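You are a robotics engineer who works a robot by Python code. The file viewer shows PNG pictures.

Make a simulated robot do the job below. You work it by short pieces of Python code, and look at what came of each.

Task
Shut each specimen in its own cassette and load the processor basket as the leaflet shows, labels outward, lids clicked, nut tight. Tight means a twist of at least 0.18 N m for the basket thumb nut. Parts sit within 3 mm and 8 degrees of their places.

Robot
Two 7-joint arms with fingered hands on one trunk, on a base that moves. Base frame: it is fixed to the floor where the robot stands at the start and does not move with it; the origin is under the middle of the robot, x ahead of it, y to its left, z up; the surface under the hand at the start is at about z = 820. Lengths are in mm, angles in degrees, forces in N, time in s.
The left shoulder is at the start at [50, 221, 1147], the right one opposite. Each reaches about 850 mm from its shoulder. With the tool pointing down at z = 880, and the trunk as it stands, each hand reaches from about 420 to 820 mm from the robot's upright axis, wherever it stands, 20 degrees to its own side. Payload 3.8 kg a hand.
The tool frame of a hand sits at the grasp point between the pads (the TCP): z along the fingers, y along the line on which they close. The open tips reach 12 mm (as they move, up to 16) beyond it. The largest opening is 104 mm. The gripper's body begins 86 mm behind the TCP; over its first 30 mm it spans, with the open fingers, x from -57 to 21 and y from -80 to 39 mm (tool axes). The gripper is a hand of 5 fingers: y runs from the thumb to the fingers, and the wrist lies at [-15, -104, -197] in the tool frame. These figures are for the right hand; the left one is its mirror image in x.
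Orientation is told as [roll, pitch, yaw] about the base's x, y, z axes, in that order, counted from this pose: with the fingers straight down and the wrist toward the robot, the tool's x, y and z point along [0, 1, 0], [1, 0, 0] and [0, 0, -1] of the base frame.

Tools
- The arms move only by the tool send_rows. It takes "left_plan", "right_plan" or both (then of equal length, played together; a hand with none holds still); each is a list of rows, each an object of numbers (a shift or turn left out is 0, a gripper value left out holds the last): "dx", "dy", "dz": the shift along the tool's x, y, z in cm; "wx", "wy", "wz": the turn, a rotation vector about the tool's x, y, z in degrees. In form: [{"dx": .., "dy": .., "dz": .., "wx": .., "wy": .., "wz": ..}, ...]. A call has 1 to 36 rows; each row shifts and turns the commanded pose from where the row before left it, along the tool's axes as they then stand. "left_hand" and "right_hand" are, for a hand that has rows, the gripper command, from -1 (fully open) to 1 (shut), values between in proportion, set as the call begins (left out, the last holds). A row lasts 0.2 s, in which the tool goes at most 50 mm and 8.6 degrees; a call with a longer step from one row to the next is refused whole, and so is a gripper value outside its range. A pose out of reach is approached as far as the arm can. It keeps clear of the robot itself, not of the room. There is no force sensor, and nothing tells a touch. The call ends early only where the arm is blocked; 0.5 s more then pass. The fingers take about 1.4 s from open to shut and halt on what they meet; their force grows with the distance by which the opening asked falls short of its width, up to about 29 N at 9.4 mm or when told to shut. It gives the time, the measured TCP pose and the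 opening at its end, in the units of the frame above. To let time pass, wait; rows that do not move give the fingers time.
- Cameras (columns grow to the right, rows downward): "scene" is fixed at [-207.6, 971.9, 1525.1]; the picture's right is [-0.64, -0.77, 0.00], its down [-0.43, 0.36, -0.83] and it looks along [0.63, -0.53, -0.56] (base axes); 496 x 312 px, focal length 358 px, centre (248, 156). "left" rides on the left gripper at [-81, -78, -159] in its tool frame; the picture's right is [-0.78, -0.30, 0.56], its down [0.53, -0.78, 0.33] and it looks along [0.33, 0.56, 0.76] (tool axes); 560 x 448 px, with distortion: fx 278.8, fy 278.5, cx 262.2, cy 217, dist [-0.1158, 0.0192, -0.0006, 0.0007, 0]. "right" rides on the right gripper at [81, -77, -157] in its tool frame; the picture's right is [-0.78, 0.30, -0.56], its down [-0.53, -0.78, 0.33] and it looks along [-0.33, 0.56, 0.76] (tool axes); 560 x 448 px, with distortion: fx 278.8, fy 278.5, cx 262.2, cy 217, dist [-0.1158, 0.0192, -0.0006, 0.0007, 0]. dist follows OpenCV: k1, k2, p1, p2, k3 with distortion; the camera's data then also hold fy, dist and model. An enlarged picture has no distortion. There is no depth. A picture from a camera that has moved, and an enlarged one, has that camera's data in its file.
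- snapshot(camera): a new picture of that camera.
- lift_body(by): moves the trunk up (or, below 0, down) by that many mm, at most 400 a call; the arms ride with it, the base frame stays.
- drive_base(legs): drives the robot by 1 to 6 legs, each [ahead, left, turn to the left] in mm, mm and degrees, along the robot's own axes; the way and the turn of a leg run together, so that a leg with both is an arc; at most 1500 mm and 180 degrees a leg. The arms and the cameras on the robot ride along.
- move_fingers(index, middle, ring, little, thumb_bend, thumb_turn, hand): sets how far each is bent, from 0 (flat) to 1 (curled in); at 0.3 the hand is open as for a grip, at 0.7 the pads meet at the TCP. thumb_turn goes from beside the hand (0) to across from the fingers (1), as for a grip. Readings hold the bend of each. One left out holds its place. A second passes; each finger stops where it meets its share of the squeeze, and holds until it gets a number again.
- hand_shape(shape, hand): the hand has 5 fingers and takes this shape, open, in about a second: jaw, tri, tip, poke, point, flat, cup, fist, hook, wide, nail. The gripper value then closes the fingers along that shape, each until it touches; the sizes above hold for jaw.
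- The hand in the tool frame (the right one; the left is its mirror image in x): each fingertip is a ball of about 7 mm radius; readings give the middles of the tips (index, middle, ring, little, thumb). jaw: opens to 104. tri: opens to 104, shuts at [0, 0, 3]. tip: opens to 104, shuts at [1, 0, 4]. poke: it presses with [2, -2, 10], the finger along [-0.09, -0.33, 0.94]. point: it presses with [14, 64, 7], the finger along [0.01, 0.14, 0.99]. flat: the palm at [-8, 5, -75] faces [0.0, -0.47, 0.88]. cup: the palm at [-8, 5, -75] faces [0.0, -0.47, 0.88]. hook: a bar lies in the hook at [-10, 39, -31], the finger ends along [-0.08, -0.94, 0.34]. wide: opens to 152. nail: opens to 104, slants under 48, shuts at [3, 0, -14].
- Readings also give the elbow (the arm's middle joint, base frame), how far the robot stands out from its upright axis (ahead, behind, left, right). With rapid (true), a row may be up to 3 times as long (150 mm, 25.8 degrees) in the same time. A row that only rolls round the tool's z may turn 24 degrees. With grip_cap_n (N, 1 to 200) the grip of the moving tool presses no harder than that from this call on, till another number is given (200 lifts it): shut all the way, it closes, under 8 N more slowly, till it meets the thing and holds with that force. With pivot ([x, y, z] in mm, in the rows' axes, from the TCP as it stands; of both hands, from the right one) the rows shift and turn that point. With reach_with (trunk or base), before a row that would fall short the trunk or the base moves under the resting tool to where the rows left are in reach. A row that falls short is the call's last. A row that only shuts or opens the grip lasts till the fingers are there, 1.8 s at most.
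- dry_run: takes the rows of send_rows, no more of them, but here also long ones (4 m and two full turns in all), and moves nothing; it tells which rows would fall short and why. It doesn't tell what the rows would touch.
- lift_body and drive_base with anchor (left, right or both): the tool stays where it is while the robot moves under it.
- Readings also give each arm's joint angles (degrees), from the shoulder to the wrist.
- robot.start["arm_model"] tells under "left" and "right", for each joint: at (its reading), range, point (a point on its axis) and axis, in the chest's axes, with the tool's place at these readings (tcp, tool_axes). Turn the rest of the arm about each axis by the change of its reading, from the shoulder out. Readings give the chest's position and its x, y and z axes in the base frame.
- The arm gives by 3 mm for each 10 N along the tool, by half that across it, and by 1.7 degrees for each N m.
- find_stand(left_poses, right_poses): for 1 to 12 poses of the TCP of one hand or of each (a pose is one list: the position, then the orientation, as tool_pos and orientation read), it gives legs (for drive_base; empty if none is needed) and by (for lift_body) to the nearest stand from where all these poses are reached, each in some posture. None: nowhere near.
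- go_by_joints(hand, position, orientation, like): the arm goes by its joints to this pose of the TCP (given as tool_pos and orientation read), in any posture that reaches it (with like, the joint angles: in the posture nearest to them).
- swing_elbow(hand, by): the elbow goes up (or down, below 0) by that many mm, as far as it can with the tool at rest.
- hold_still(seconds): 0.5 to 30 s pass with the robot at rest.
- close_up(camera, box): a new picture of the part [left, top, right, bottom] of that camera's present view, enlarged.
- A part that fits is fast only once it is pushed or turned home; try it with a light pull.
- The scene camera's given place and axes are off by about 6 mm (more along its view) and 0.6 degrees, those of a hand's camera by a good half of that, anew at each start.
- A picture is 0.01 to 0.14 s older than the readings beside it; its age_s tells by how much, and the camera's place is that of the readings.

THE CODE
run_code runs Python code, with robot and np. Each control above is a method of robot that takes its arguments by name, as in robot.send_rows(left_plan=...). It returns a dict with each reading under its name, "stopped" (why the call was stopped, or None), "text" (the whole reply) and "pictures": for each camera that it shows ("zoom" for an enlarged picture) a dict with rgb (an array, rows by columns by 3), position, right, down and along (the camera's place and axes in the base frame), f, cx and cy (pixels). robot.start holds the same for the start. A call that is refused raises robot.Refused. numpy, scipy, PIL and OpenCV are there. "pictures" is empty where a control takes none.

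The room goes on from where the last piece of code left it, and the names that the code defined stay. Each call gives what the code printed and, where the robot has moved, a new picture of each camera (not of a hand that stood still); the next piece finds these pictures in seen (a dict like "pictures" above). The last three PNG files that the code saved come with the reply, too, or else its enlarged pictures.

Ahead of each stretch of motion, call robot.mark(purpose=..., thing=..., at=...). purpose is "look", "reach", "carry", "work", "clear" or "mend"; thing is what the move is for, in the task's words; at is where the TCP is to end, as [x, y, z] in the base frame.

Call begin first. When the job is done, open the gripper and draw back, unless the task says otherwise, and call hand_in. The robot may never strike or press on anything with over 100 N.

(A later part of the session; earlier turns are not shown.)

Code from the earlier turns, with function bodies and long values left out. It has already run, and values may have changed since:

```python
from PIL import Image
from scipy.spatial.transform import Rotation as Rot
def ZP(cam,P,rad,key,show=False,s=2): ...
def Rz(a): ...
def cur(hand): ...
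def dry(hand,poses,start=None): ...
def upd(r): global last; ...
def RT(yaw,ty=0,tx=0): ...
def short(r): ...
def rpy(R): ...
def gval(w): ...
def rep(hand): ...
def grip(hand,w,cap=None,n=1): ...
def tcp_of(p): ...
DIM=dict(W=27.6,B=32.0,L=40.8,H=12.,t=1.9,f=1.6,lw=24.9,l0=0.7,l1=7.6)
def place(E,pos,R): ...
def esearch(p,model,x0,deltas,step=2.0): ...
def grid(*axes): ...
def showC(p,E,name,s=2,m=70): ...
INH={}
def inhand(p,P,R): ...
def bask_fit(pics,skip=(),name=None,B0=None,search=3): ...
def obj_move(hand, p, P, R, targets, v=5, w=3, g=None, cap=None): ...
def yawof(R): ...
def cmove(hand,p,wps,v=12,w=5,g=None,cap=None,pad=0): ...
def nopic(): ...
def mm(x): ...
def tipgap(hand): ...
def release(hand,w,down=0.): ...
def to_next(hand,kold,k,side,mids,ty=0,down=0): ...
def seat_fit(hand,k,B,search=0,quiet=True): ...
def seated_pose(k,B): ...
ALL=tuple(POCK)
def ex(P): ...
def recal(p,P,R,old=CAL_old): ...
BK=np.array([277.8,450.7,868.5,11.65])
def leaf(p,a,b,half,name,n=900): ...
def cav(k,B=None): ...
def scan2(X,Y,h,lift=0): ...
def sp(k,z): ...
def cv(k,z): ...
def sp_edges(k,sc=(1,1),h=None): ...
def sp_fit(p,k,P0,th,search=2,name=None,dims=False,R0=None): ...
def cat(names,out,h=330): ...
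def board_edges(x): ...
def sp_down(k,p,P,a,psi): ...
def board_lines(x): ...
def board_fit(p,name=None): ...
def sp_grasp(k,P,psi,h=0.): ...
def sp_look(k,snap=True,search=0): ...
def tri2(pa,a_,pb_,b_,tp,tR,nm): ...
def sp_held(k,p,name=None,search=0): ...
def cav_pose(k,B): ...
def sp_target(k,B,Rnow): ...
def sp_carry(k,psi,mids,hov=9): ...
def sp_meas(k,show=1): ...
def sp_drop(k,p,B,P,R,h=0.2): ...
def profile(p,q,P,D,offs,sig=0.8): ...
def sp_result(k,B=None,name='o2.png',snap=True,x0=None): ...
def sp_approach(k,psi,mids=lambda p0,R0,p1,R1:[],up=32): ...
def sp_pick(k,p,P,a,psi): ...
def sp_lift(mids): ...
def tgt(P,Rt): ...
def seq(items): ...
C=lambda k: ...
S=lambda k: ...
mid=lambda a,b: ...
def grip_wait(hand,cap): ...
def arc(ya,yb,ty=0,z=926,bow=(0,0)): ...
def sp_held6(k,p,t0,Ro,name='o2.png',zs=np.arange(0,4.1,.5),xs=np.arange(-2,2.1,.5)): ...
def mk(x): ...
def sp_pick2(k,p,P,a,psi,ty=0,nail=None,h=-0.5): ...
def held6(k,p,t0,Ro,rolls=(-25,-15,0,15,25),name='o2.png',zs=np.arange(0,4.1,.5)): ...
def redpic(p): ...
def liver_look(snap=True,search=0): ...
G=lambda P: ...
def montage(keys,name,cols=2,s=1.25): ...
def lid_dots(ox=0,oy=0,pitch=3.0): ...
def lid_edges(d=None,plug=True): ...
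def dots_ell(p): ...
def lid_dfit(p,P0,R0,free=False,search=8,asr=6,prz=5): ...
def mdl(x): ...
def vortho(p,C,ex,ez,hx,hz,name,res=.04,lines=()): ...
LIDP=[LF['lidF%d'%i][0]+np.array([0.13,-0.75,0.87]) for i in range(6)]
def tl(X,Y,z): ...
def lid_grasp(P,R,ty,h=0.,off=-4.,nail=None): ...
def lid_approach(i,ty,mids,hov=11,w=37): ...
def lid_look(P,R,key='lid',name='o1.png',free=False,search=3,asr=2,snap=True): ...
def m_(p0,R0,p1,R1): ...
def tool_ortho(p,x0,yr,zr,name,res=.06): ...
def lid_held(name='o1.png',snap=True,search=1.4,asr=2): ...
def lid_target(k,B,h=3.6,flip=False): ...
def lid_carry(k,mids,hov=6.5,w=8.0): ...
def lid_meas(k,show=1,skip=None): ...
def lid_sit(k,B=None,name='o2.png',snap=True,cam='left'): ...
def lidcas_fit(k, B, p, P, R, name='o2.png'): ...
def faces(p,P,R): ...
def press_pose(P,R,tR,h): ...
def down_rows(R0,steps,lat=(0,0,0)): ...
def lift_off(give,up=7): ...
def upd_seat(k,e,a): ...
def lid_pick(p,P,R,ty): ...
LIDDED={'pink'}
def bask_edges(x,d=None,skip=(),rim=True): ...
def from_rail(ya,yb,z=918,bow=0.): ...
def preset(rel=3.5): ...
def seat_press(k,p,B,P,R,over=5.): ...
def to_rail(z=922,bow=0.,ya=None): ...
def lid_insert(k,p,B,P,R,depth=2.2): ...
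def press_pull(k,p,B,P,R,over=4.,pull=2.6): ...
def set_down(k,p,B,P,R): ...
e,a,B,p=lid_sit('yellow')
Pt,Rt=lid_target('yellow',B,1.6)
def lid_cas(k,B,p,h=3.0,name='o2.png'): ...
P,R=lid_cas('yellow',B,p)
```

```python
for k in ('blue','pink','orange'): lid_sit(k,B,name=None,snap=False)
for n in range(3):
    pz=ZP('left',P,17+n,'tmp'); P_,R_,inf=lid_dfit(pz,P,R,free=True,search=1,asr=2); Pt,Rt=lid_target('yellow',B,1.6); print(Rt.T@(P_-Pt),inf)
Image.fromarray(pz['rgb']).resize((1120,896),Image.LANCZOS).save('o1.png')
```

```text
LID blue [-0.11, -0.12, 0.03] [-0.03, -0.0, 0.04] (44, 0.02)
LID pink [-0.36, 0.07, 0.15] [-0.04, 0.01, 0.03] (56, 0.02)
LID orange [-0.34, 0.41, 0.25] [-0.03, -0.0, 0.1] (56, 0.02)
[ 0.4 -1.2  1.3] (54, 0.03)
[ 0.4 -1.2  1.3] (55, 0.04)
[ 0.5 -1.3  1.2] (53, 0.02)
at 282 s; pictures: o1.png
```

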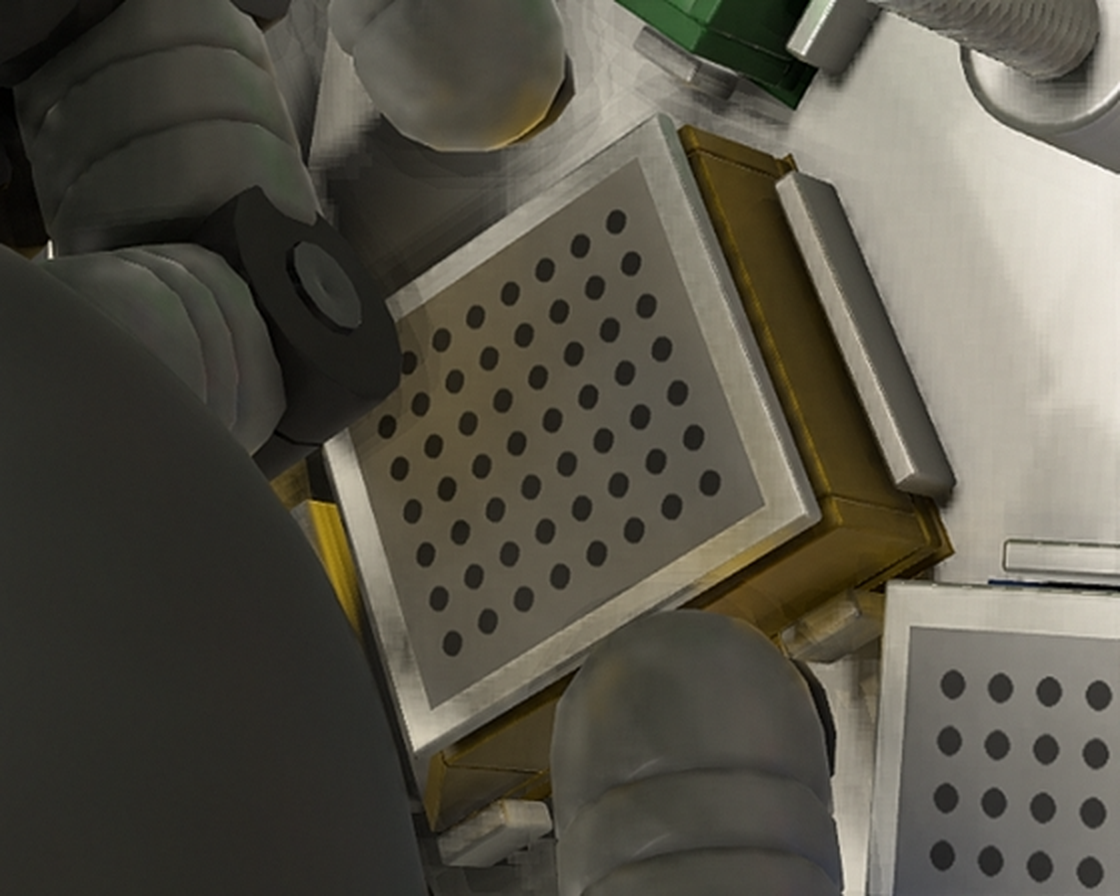

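```python
def nail_press(k,p,P,R,over=6.5):
    tp,tR=tcp_of(p); gR=RT(yawof(R)-90,2); q=press_pose(P,R,gR,3.0)
    robot.mark(purpose='work',thing='cassette lid',at=[float(v) for v in press_pose(P,R,gR,-1)])
    cmove('left',p,[(np.array([*tp[:2],q[2]-1.5]),tR),(q,gR)],v=5)
    p,P,R=lid_look(P,R,name=None,search=1.4); tp,tR=tcp_of(p); d=press_pose(P,R,tR,0)-tp; print('to contact',d); h0=-d[2]
    if h0<1.2: raise RuntimeError('too low')
    T=h0+1.1+over
    upd(robot.send_rows(left_plan=[dict(dx=0.)]*2+down_rows(tR,[T*.25,T*.3,T*.25,T*.2],lat=(d[0],d[1],0))+[dict(dx=0.)]+down_rows(tR,[-over+1,-8]),left_hand=gval(12),grip_cap_n=200)); rep('left')
    e,a,B,p=lid_sit(k); Pt,Rt=lid_target(k,B,1.6); Image.fromarray(faces(p,Pt+Rt@e,Rt@Rot.from_euler('xyz',a,degrees=True).as_matrix())).save('o1.png'); return e,a,B,p
e,a,B,p=nail_press('yellow',pz,P_,R_)
```

```text
rows 4
left pos [261.0, 405.6, 878.8] ori [2.2, 0.1, 161.0] open 32.4 tips [-1.4, 22.6, -13.2] [-2.0, -25.6, -14.9] q [98.4, 12.2, -101.9, 81.3, 125.1, -95.2, -121.0] elb [276.1, 680.1, 1139.4] t 283.1
lid [262.31, 407.85, 883.19] [-0.01, -0.1, -108.88] (56, 0.03) in tool [-2.94, 0.6, -5.48]
to contact [-0.8  0.4 -2.2]
left pos [260.6, 408.2, 883.3] ori [2.2, 0.2, 161.0] open 12.1 tips [-3.2, 13.8, -13.4] [-2.1, -13.8, -13.8] q [99.3, 12.6, -102.2, 82.1, 125.9, -95.0, -120.9] elb [278.6, 678.5, 1145.8] t 286.2
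basket [277.39, 451.71, 868.6, 11.66] (1510, 0.8112582781456954)
LID yellow [0.34, -1.34, -0.02] [-0.01, -0.13, -0.19] (35, 0.03)
at 286 s; pictures: scene, left, o2.png, o1.png
```

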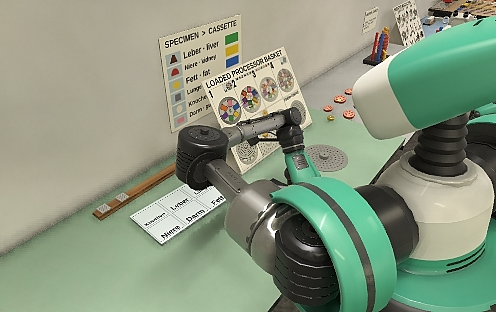

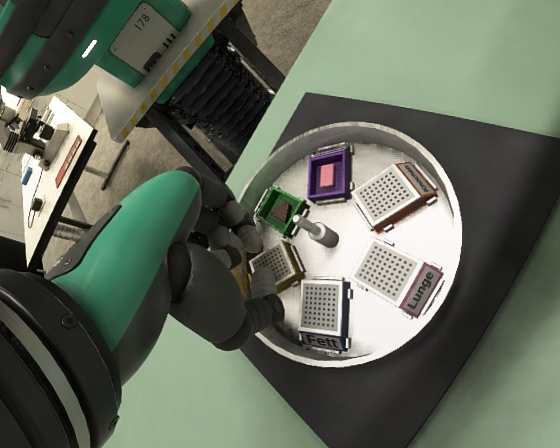

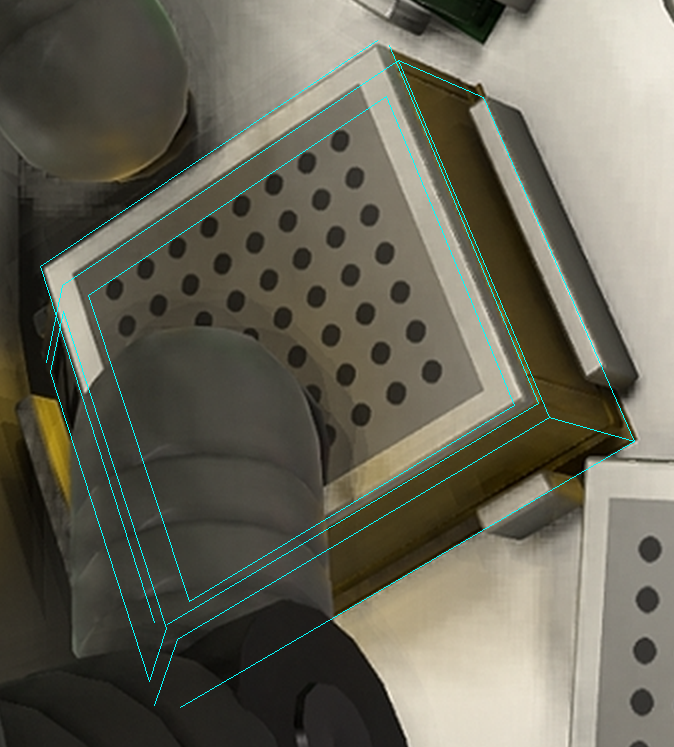

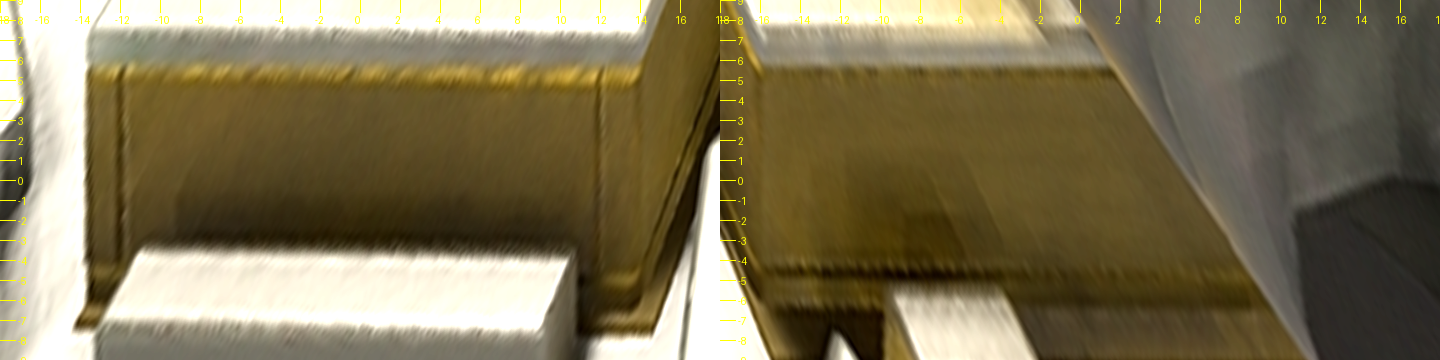

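```python
upd_seat('yellow',e,a); LIDDED.add('yellow'); BUSY='purple'
def m_(p0,R0,p1,R1): return to_rail(z=926,bow=-25,ya=-199)(p0,R0,p1,R1)[1:]
lid_approach(1,7,m_,hov=11)
p,P,R=lid_look(LIDP[1],Rz(11.6),name=None,search=5)
NL=[-2.7,-0.1,-7.4]
p,P,R,ok=lid_pick(p,P,R,7)
```

```text
rows 20 err [0.4, -0.04, 0.55] [0.12, -0.08, -0.3]
left pos [595.2, 750.3, 876.5] ori [7.1, 0.1, -78.7] open 37.8 tips [-1.6, 25.2, -13.7] [-1.6, -25.3, -15.5] q [93.7, 46.3, -98.4, 39.5, 133.7, -67.0, -87.0] elb [241.9, 847.4, 1126.0] t 290.8
lid [594.52, 751.04, 875.67] [-0.01, -0.02, 11.58] (54, 0.1) in tool [-0.81, -1.59, 1.12]
rows 4
left pos [592.2, 752.3, 866.5] ori [7.0, 0.2, -78.0] open 37.8 tips [-1.6, 25.2, -13.7] [-1.6, -25.3, -15.5] q [92.3, 46.6, -98.0, 39.9, 133.6, -65.8, -87.2] elb [238.3, 848.0, 1122.5] t 291.9
lid [594.57, 750.47, 874.03] [-0.05, -0.03, 11.69] (56, 0.02) in tool [1.71, 0.8, -10.24]
left to go [ 0.2 -0.9 -0.2]
rows 1
left pos [593.5, 751.9, 866.1] ori [7.0, 0.2, -78.0] open 22.0 tips [-2.8, 17.7, -14.9] [-1.8, -20.2, -14.9] q [92.3, 46.8, -98.0, 40.3, 133.5, -65.7, -87.0] elb [235.2, 847.9, 1123.0] t 294.1
lid [594.13, 750.6, 876.4] [-0.54, -1.43, 10.91] (51, 0.02) in tool [2.1, 0.63, -10.1]
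gap 37.91319031682773
at 294 s; pictures: scene, left, o1.png
```

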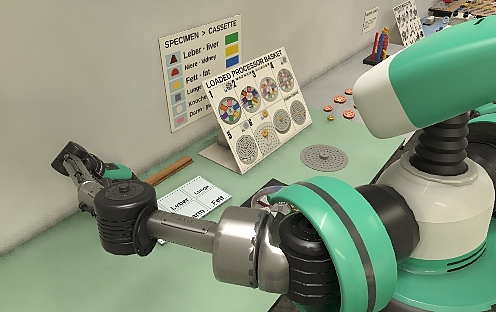

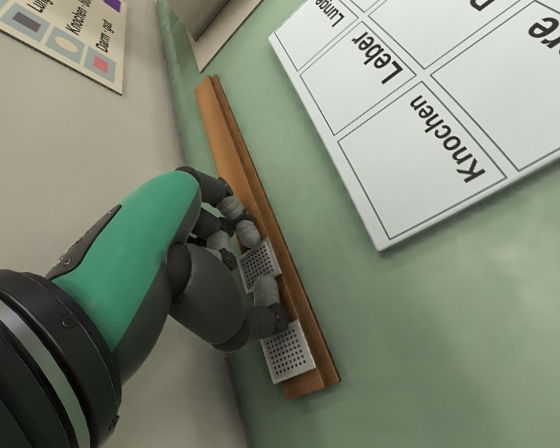

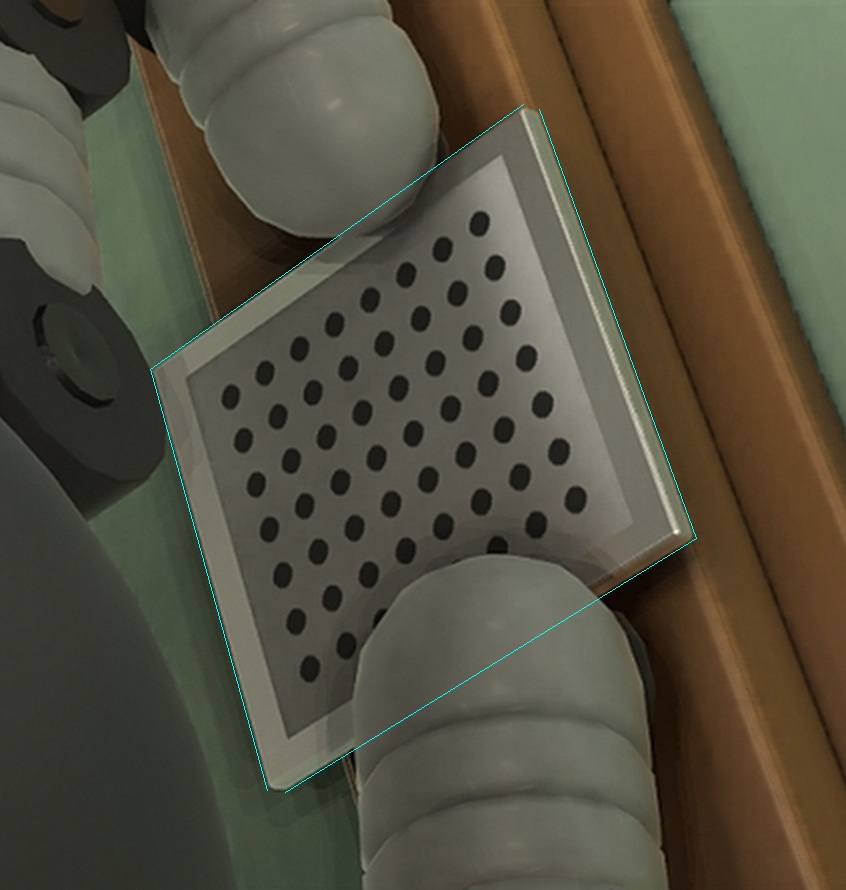

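```python
preset(2.5); lid_carry('purple',from_rail(-78.4,41.7,z=920,bow=10),hov=7.5)
p,B,P,R=lid_meas('purple',0)
Pt,Rt=lid_target('purple',B)
if np.linalg.norm(P-Pt)<12: p,B,P,R=lid_insert('purple',p,B,P,R)
```

```text
tool [ 2.5  0.  41.6]
rows 21 err [-3.35, 0.58, -1.24] [-0.05, 0.36, -0.41]
left pos [245.7, 482.2, 879.9] ori [2.7, 0.3, 41.2] open 19.8 tips [-2.5, 16.5, -13.3] [-2.6, -18.4, -15.0] q [115.5, 14.7, -115.8, 123.6, 81.9, -98.3, 158.3] elb [266.8, 696.2, 1222.4] t 298.8
lid [245.07, 483.37, 889.88] [1.89, 2.08, 133.12] (49, 0.04) in tool [1.57, 1.63, -10.71]
basket [276.88, 450.84, 868.65, 11.58] (1312, 0.7225609756097561)
rel to seat+2 [1.58, 1.91, 5.91] [1.89, 2.08, 1.58]
rows 4
left pos [249.6, 483.1, 874.4] ori [4.8, -1.9, 39.5] open 19.8 tips [-2.5, 16.5, -13.3] [-2.6, -18.4, -15.0] q [115.0, 12.3, -116.8, 121.5, 81.6, -99.6, 156.2] elb [265.8, 683.5, 1218.7] t 299.8
lid [249.08, 480.77, 884.23] [-0.39, 0.08, 131.37] (50, 0.06) in tool [1.67, 1.7, -10.66]
basket [277.4, 448.85, 867.95, 11.63] (1304, 0.7016871165644172)
rel to seat+2 [-1.2, -0.33, 0.96] [-0.39, 0.08, -0.22]
rows 5
left pos [249.9, 482.5, 873.5] ori [4.5, -1.5, 40.0] open 20.6 tips [-3.0, 16.9, -14.0] [-1.8, -18.0, -15.7] q [114.7, 12.8, -116.9, 121.6, 81.5, -99.3, 156.5] elb [268.7, 685.1, 1220.9] t 301.0
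lid [249.16, 484.12, 884.1] [-0.53, -0.24, 130.47] (48, 0.06) in tool [2.04, 1.67, -10.67]
basket [277.91, 450.74, 869.7, 11.73] (1292, 0.7190402476780186)
rel to seat+2 [0.18, -1.05, -0.92] [-0.53, -0.24, -1.22]
at 301 s; pictures: scene, left, o2.png, o1.png
```

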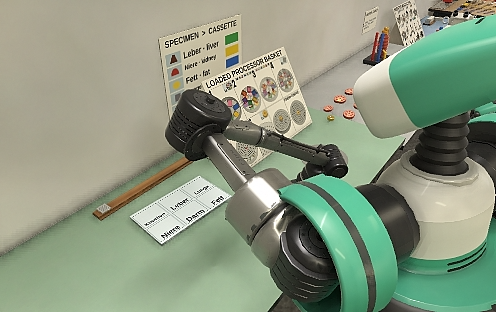

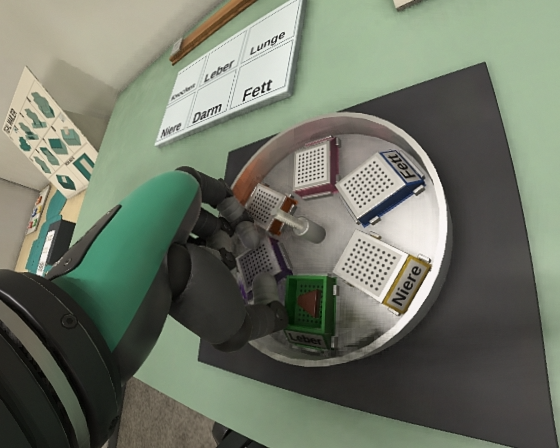

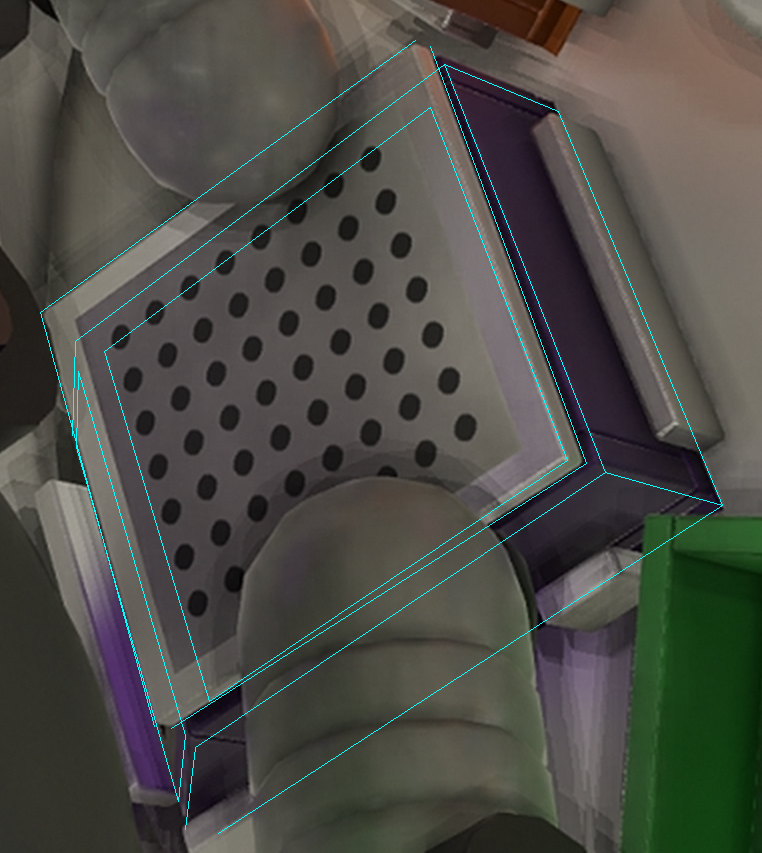

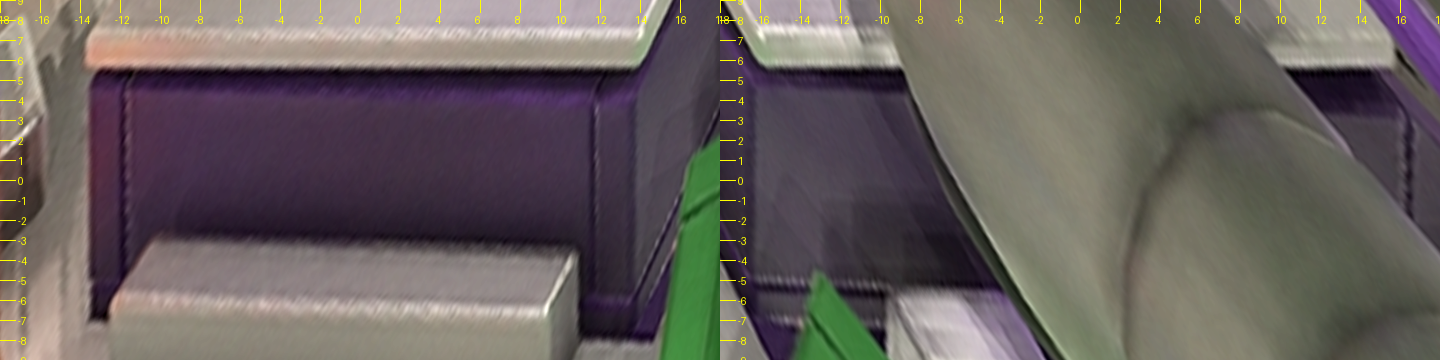

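```python
grip('left',33)
def lid_state(k):
    upd(robot.snapshot(camera='left')); B=bask_fit([ZP('left',BK[:3]+[0,0,10],64,'lb_'+k)],skip=ALL); Pt,Rt=lid_target(k,B,2.6); p=ZP('left',Pt,19,'ls_'+k)
    P,R,inf=lid_dfit(p,Pt,Rt,free=True,search=2.5,asr=2); Pt,Rt=lid_target(k,B,1.6); e=Rt.T@(P-Pt); a=Rot.from_matrix(Rt.T@R).as_euler('xyz',degrees=True)
    print('LID',k,np.round(e,2).tolist(),np.round(a,2).tolist(),inf,'in tool',inhand(p,P,R)[0]); showC(p,place(lid_edges(),P,R),'o2.png',m=120); Image.fromarray(faces(p,P,R)).save('o1.png'); return p,B,P,R,e,a
p,B,P,R,e,a=lid_state('purple')
```

```text
left pos [249.7, 483.8, 873.4] ori [4.7, -1.4, 40.0] open 33.6 tips [-1.9, 24.0, -14.6] [-1.8, -25.6, -15.2] q [114.7, 12.7, -116.9, 121.5, 81.5, -99.2, 156.5] elb [267.6, 684.5, 1220.1] t 302.5
basket [278.14, 450.97, 867.95, 11.61] (1209, 0.7220843672456576)
LID purple [0.05, -1.07, 1.34] [0.03, -0.03, 0.1] (55, 0.02) in tool [  2.2   2.1 -11.6]
at 303 s; pictures: scene, left, o2.png, o1.png
```

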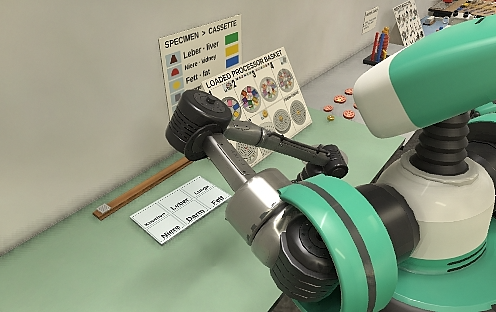

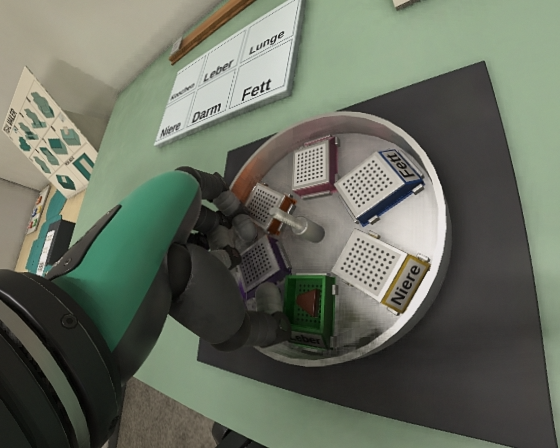

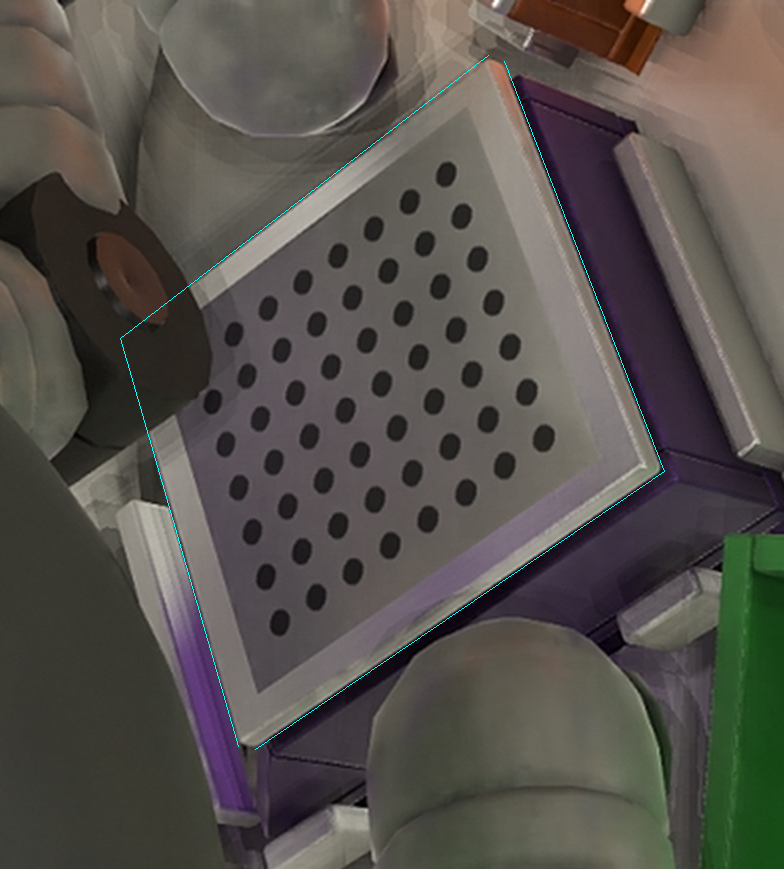

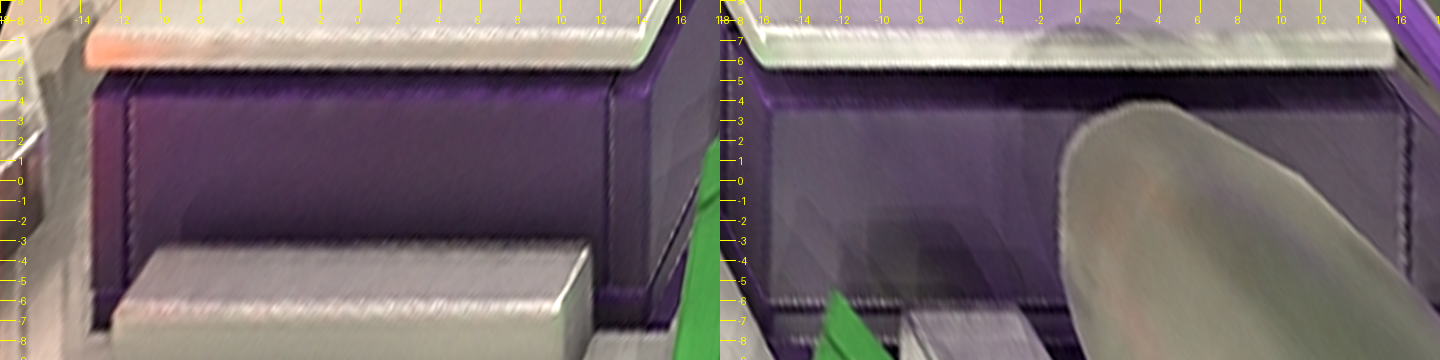

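```python
e,a,B,p=nail_press('purple',p,P,R)
```

```text
rows 4
left pos [248.2, 487.6, 879.9] ori [2.1, 0.0, 41.3] open 33.3 tips [-1.9, 24.0, -14.6] [-1.8, -25.6, -15.2] q [115.5, 15.6, -116.2, 124.4, 80.9, -98.5, 158.8] elb [266.3, 704.2, 1222.7] t 303.6
lid [250.36, 485.28, 881.72] [0.04, -0.01, 131.69] (43, 0.03) in tool [-2.32, 2.69, -4.53]
to contact [ 1.9  2.4 -3.1]
left pos [250.6, 490.9, 881.5] ori [2.2, -0.1, 41.3] open 13.7 tips [-3.4, 14.2, -13.8] [-2.0, -14.5, -14.8] q [117.4, 16.2, -116.4, 125.2, 81.9, -98.0, 158.3] elb [264.3, 704.6, 1227.8] t 306.9
basket [276.72, 450.85, 869.62, 11.72] (1209, 0.7138130686517783)
LID purple [0.19, -0.96, 0.09] [-0.01, 0.05, -0.02] (32, 0.08)
at 307 s; pictures: scene, left, o2.png, o1.png
```

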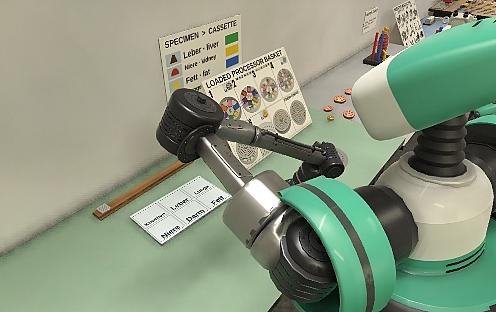

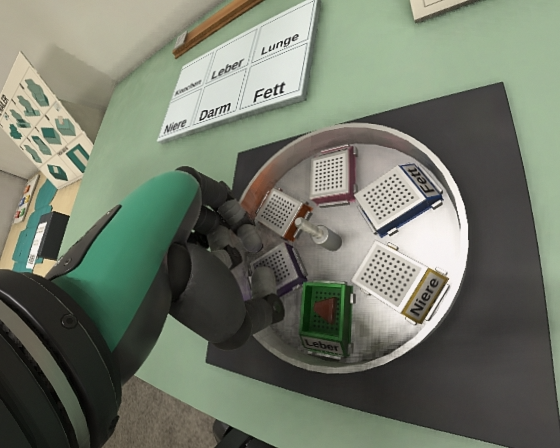

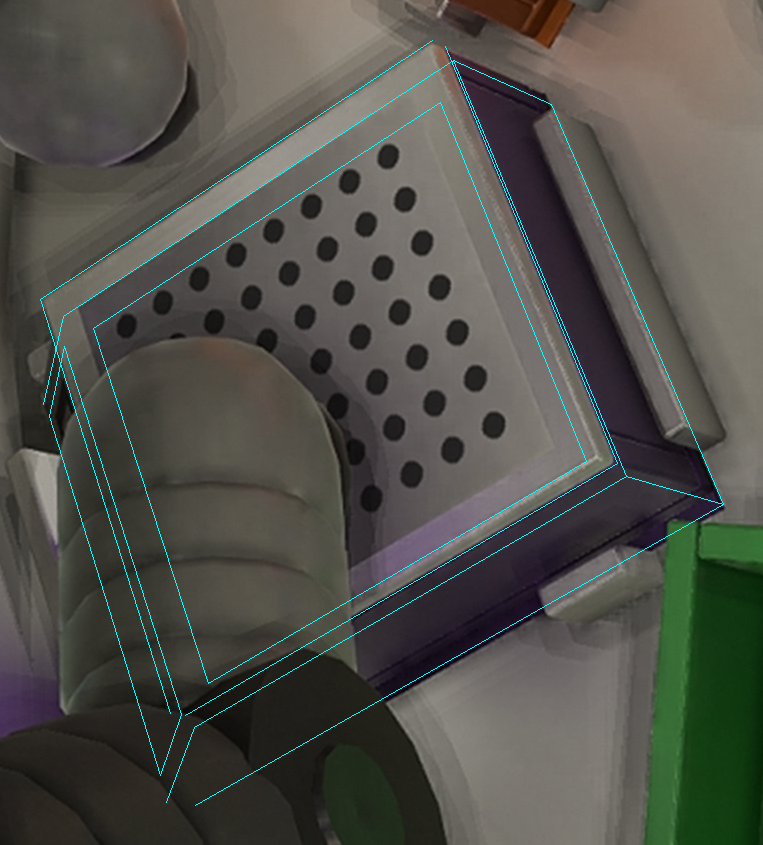

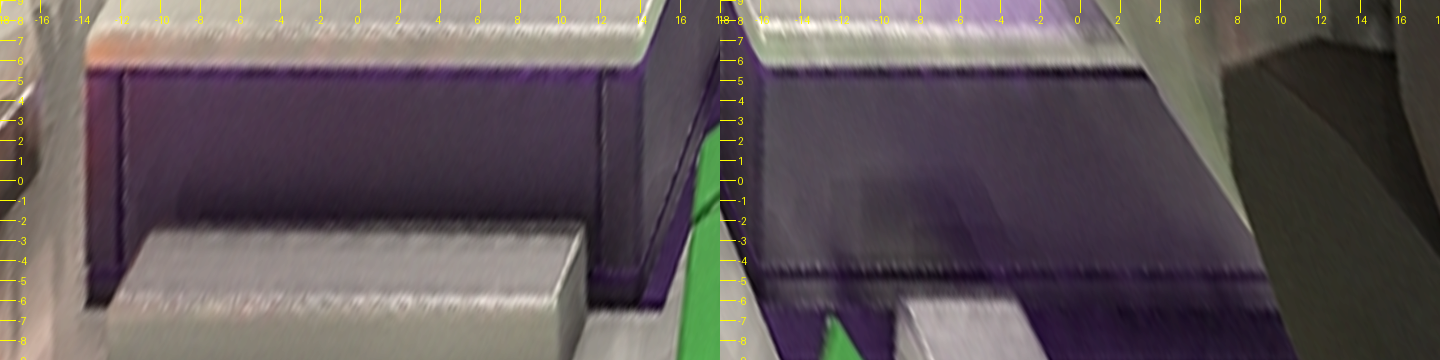

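```python
upd_seat('purple',e,a); LIDDED.add('purple'); BUSY='green'
def m_(p0,R0,p1,R1): return to_rail(z=920,bow=5)(p0,R0,p1,R1)[1:]
lid_approach(0,7,m_,hov=11)
p,P,R=lid_look(LIDP[0],Rz(11.6),name=None,search=5)
NL=[-2.7,-0.1,-7.2]
p,P,R,ok=lid_pick(p,P,R,7)
```

```text
rows 20 err [-2.04, -0.76, -1.13] [-0.45, 0.21, 0.2]
left pos [581.1, 806.4, 874.8] ori [6.7, -0.4, -78.2] open 35.5 tips [-1.8, 24.7, -14.3] [-2.2, -25.2, -14.2] q [95.3, 50.0, -104.2, 36.3, 140.6, -70.5, -93.8] elb [230.1, 862.9, 1130.5] t 311.5
lid [582.64, 807.45, 877.38] [-0.04, 0.0, 11.65] (53, 0.03) in tool [1.17, -0.59, -1.46]
rows 4
left pos [581.6, 807.7, 866.0] ori [7.2, 0.2, -78.4] open 35.7 tips [-1.8, 24.7, -14.3] [-2.2, -25.2, -14.2] q [94.3, 49.9, -103.9, 36.4, 140.2, -69.4, -94.5] elb [232.6, 864.8, 1128.6] t 312.7
lid [582.78, 808.52, 876.22] [-0.06, -0.1, 11.71] (56, 0.04) in tool [1.96, 0.62, -10.73]
left to go [ 0.3 -0.7  0.5]
rows 1
left pos [581.8, 807.4, 866.1] ori [7.1, 0.2, -78.4] open 22.8 tips [-3.4, 17.8, -14.0] [-3.4, -19.9, -14.5] q [94.3, 49.8, -103.9, 36.1, 140.2, -69.6, -94.6] elb [229.7, 860.4, 1123.8] t 314.8
lid [582.75, 808.31, 876.25] [0.01, -0.22, 10.92] (53, 0.11) in tool [1.73, 0.4, -10.62]
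gap 37.70331550407736
at 315 s; pictures: scene, left, o1.png
```

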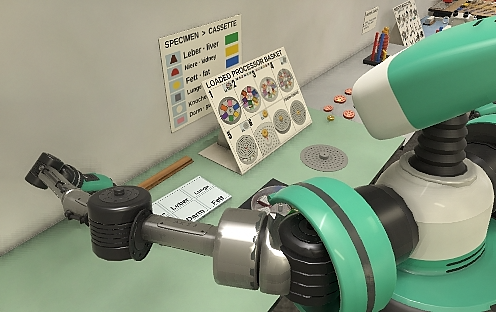

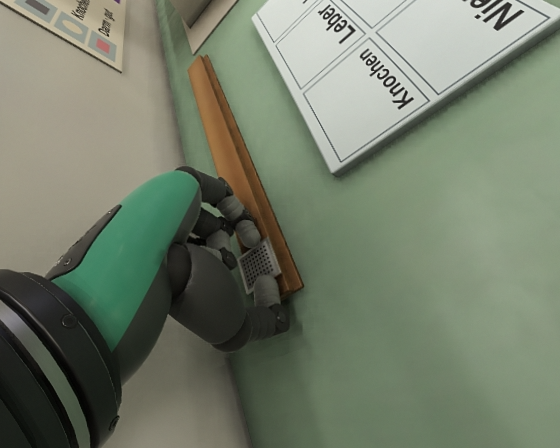

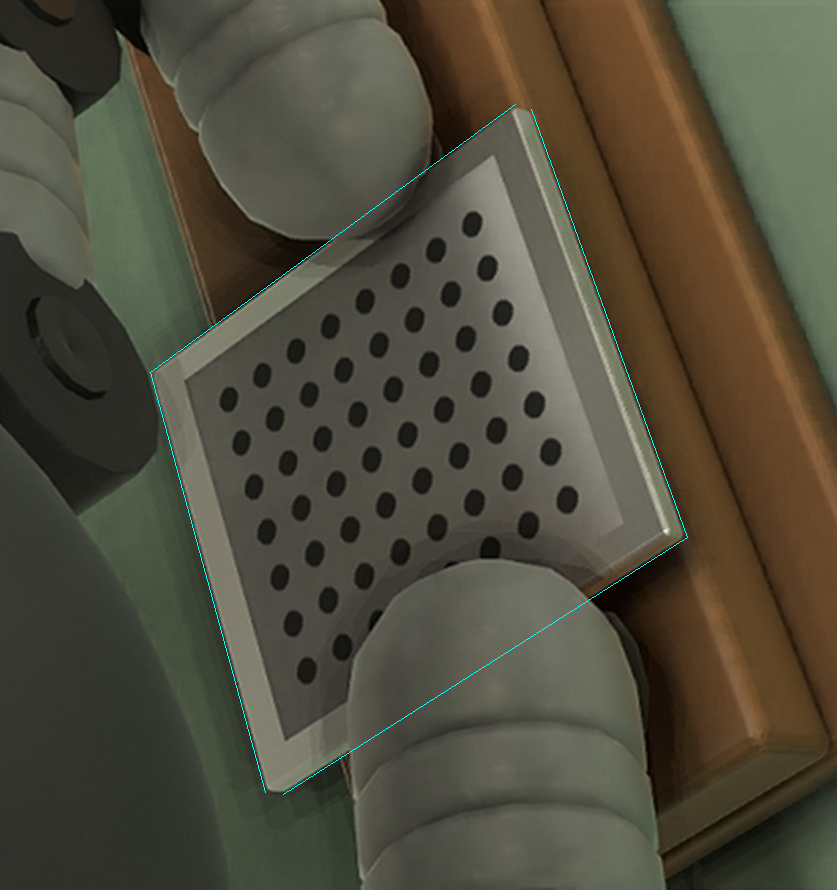

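```python
preset(4.5); lid_carry('green',from_rail(-78.4,101.2,z=926,bow=30),hov=8)
p,B,P,R=lid_meas('green',1)
Pt,Rt=lid_target('green',B); t,Ro=INH['left']; print(rpy(Rt@Ro.T))
tR2=Rt@Ro.T; print(short(dry('left',[(Pt-tR2@t+[0,0,2],tR2),(Pt-tR2@t+[0,0,-3],tR2)])))
```

```text
tool [  4.5   0.  101.1]
rows 28 err [-1.37, 1.54, -2.0] [0.29, 0.06, -0.05]
left pos [233.7, 443.4, 879.1] ori [4.5, -0.3, 101.1] open 22.0 tips [-2.5, 16.9, -12.6] [-3.4, -19.9, -14.5] q [140.1, -18.2, -141.6, 95.8, 152.1, -77.0, 172.5] elb [173.3, 555.9, 1311.4] t 321.0
lid [232.48, 441.77, 887.37] [3.23, 0.21, -167.92] (52, 0.06) in tool [1.86, -0.04, -9.83]
basket [277.02, 450.74, 868.16, 11.75] (1254, 0.6722488038277512)
rel to seat+2 [0.9, 0.09, 3.89] [3.23, 0.21, 0.83]
[  4.8  -3.7 100.4]
every row is in reach
at 321 s; pictures: scene, left, o2.png
```

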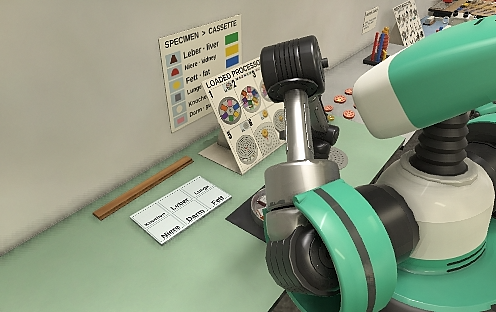

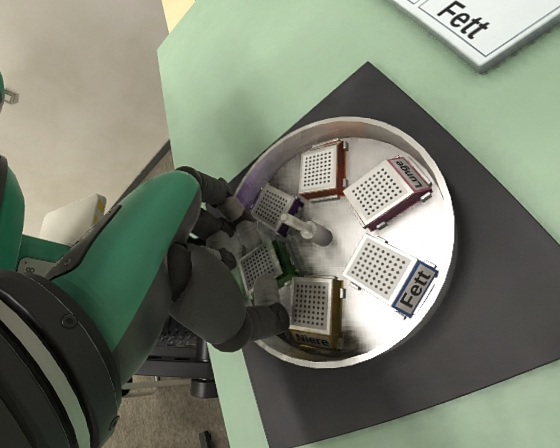

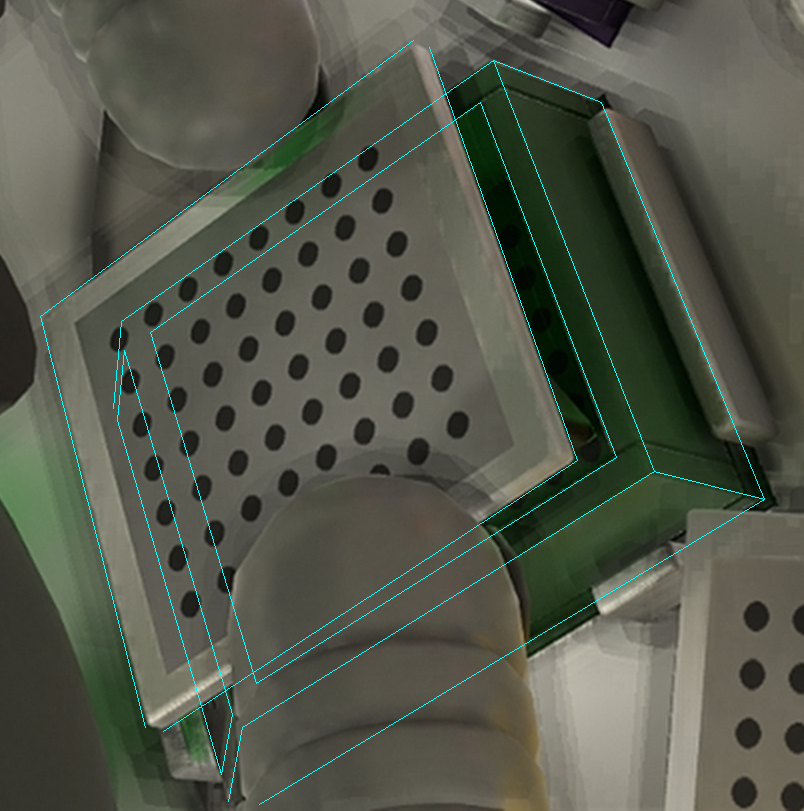

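```python
Rx=Rot.from_euler('x',1.3,degrees=True).as_matrix(); k='green'
Pt,Rt=lid_target(k,B)
obj_move('left',p,P,R,[(Pt+[0,0,2.2],Rt@Rx),(Pt+[0,0,1.0],Rt@Rx,1.5)],v=3.5)
p,B,P,R=lid_meas(k,0); Pt,Rt=lid_target(k,B)
robot.mark(purpose='work',thing='cassette lid',at=[float(v) for v in cur('left')[0]+Pt-P-[0,0,2]])
obj_move('left',p,P,R,[(Pt+[0,0,0.4],Rt@Rx),(Pt+[0,0,-2.0],Rt@Rx,1.3)],v=1.2)
p,B,P,R=lid_meas(k); Image.fromarray(faces(p,P,R)).save('o1.png')
```

```text
rows 3
left pos [235.8, 442.9, 877.3] ori [4.7, -2.2, 100.1] open 22.0 tips [-2.5, 16.9, -12.6] [-3.4, -19.9, -14.5] q [138.8, -19.5, -141.9, 93.8, 151.7, -79.0, 171.8] elb [175.5, 550.0, 1304.0] t 321.9
lid [234.21, 440.35, 884.99] [1.41, -0.03, -168.82] (51, 0.07) in tool [1.94, 0.05, -9.71]
basket [277.67, 450.14, 868.23, 11.91] (1259, 0.6926131850675139)
rel to seat+2 [0.01, 0.99, 1.44] [1.41, -0.03, -0.22]
rows 5
left pos [235.1, 443.9, 874.3] ori [4.7, -2.1, 100.6] open 21.9 tips [-2.6, 17.3, -13.9] [-3.4, -19.9, -14.5] q [138.4, -19.5, -142.2, 93.6, 151.7, -78.8, 172.1] elb [175.8, 550.1, 1304.2] t 323.0
lid [234.5, 441.23, 882.76] [-2.39, -0.19, -169.34] (52, 0.03) in tool [1.82, -0.55, -9.75]
basket [277.42, 450.83, 868.46, 11.85] (1221, 0.719082719082719)
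rel to seat+2 [-0.57, 0.95, -1.02] [-2.39, -0.19, -0.69]
at 323 s; pictures: scene, left, o2.png, o1.png
```

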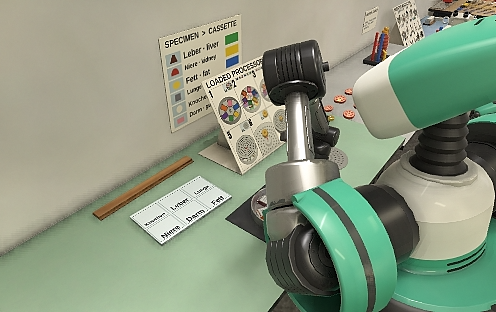

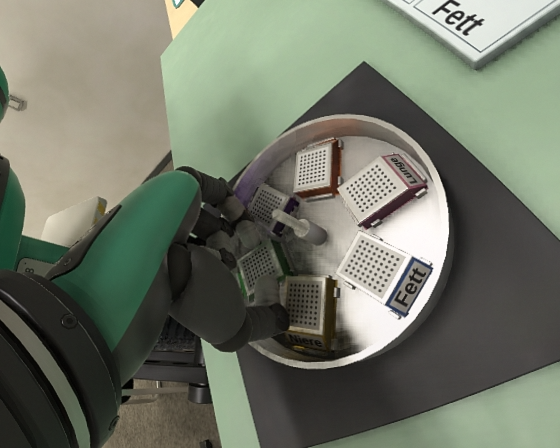

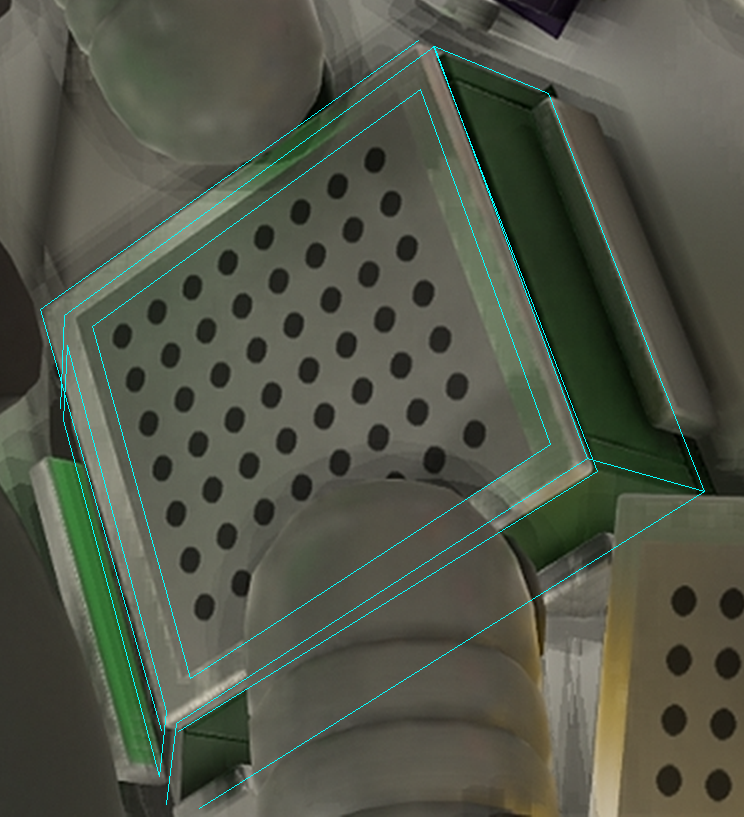

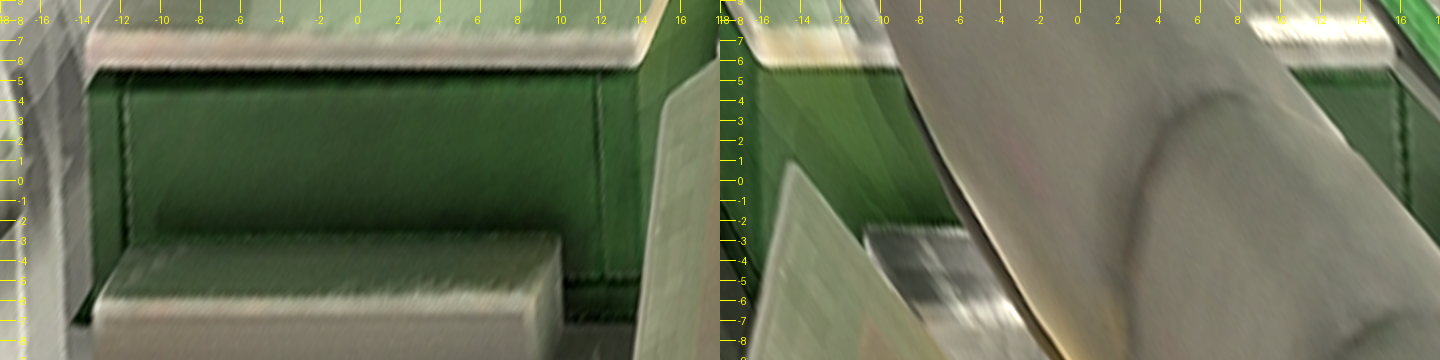

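```python
grip('left',33)
p,B,P,R,e,a=lid_state('green')
```

```text
left pos [235.4, 443.3, 872.9] ori [4.7, -2.1, 100.6] open 33.6 tips [-1.6, 24.2, -13.9] [-2.3, -25.3, -14.9] q [138.3, -19.5, -142.3, 93.5, 151.7, -78.8, 172.1] elb [174.3, 545.9, 1302.6] t 324.5
basket [276.68, 450.72, 867.87, 11.98] (1169, 0.7356715141146278)
LID green [0.05, 0.01, 1.21] [-0.05, -0.09, 0.73] (56, 0.02) in tool [  2.6   0.7 -10.4]
at 325 s; pictures: scene, left, o2.png, o1.png
```

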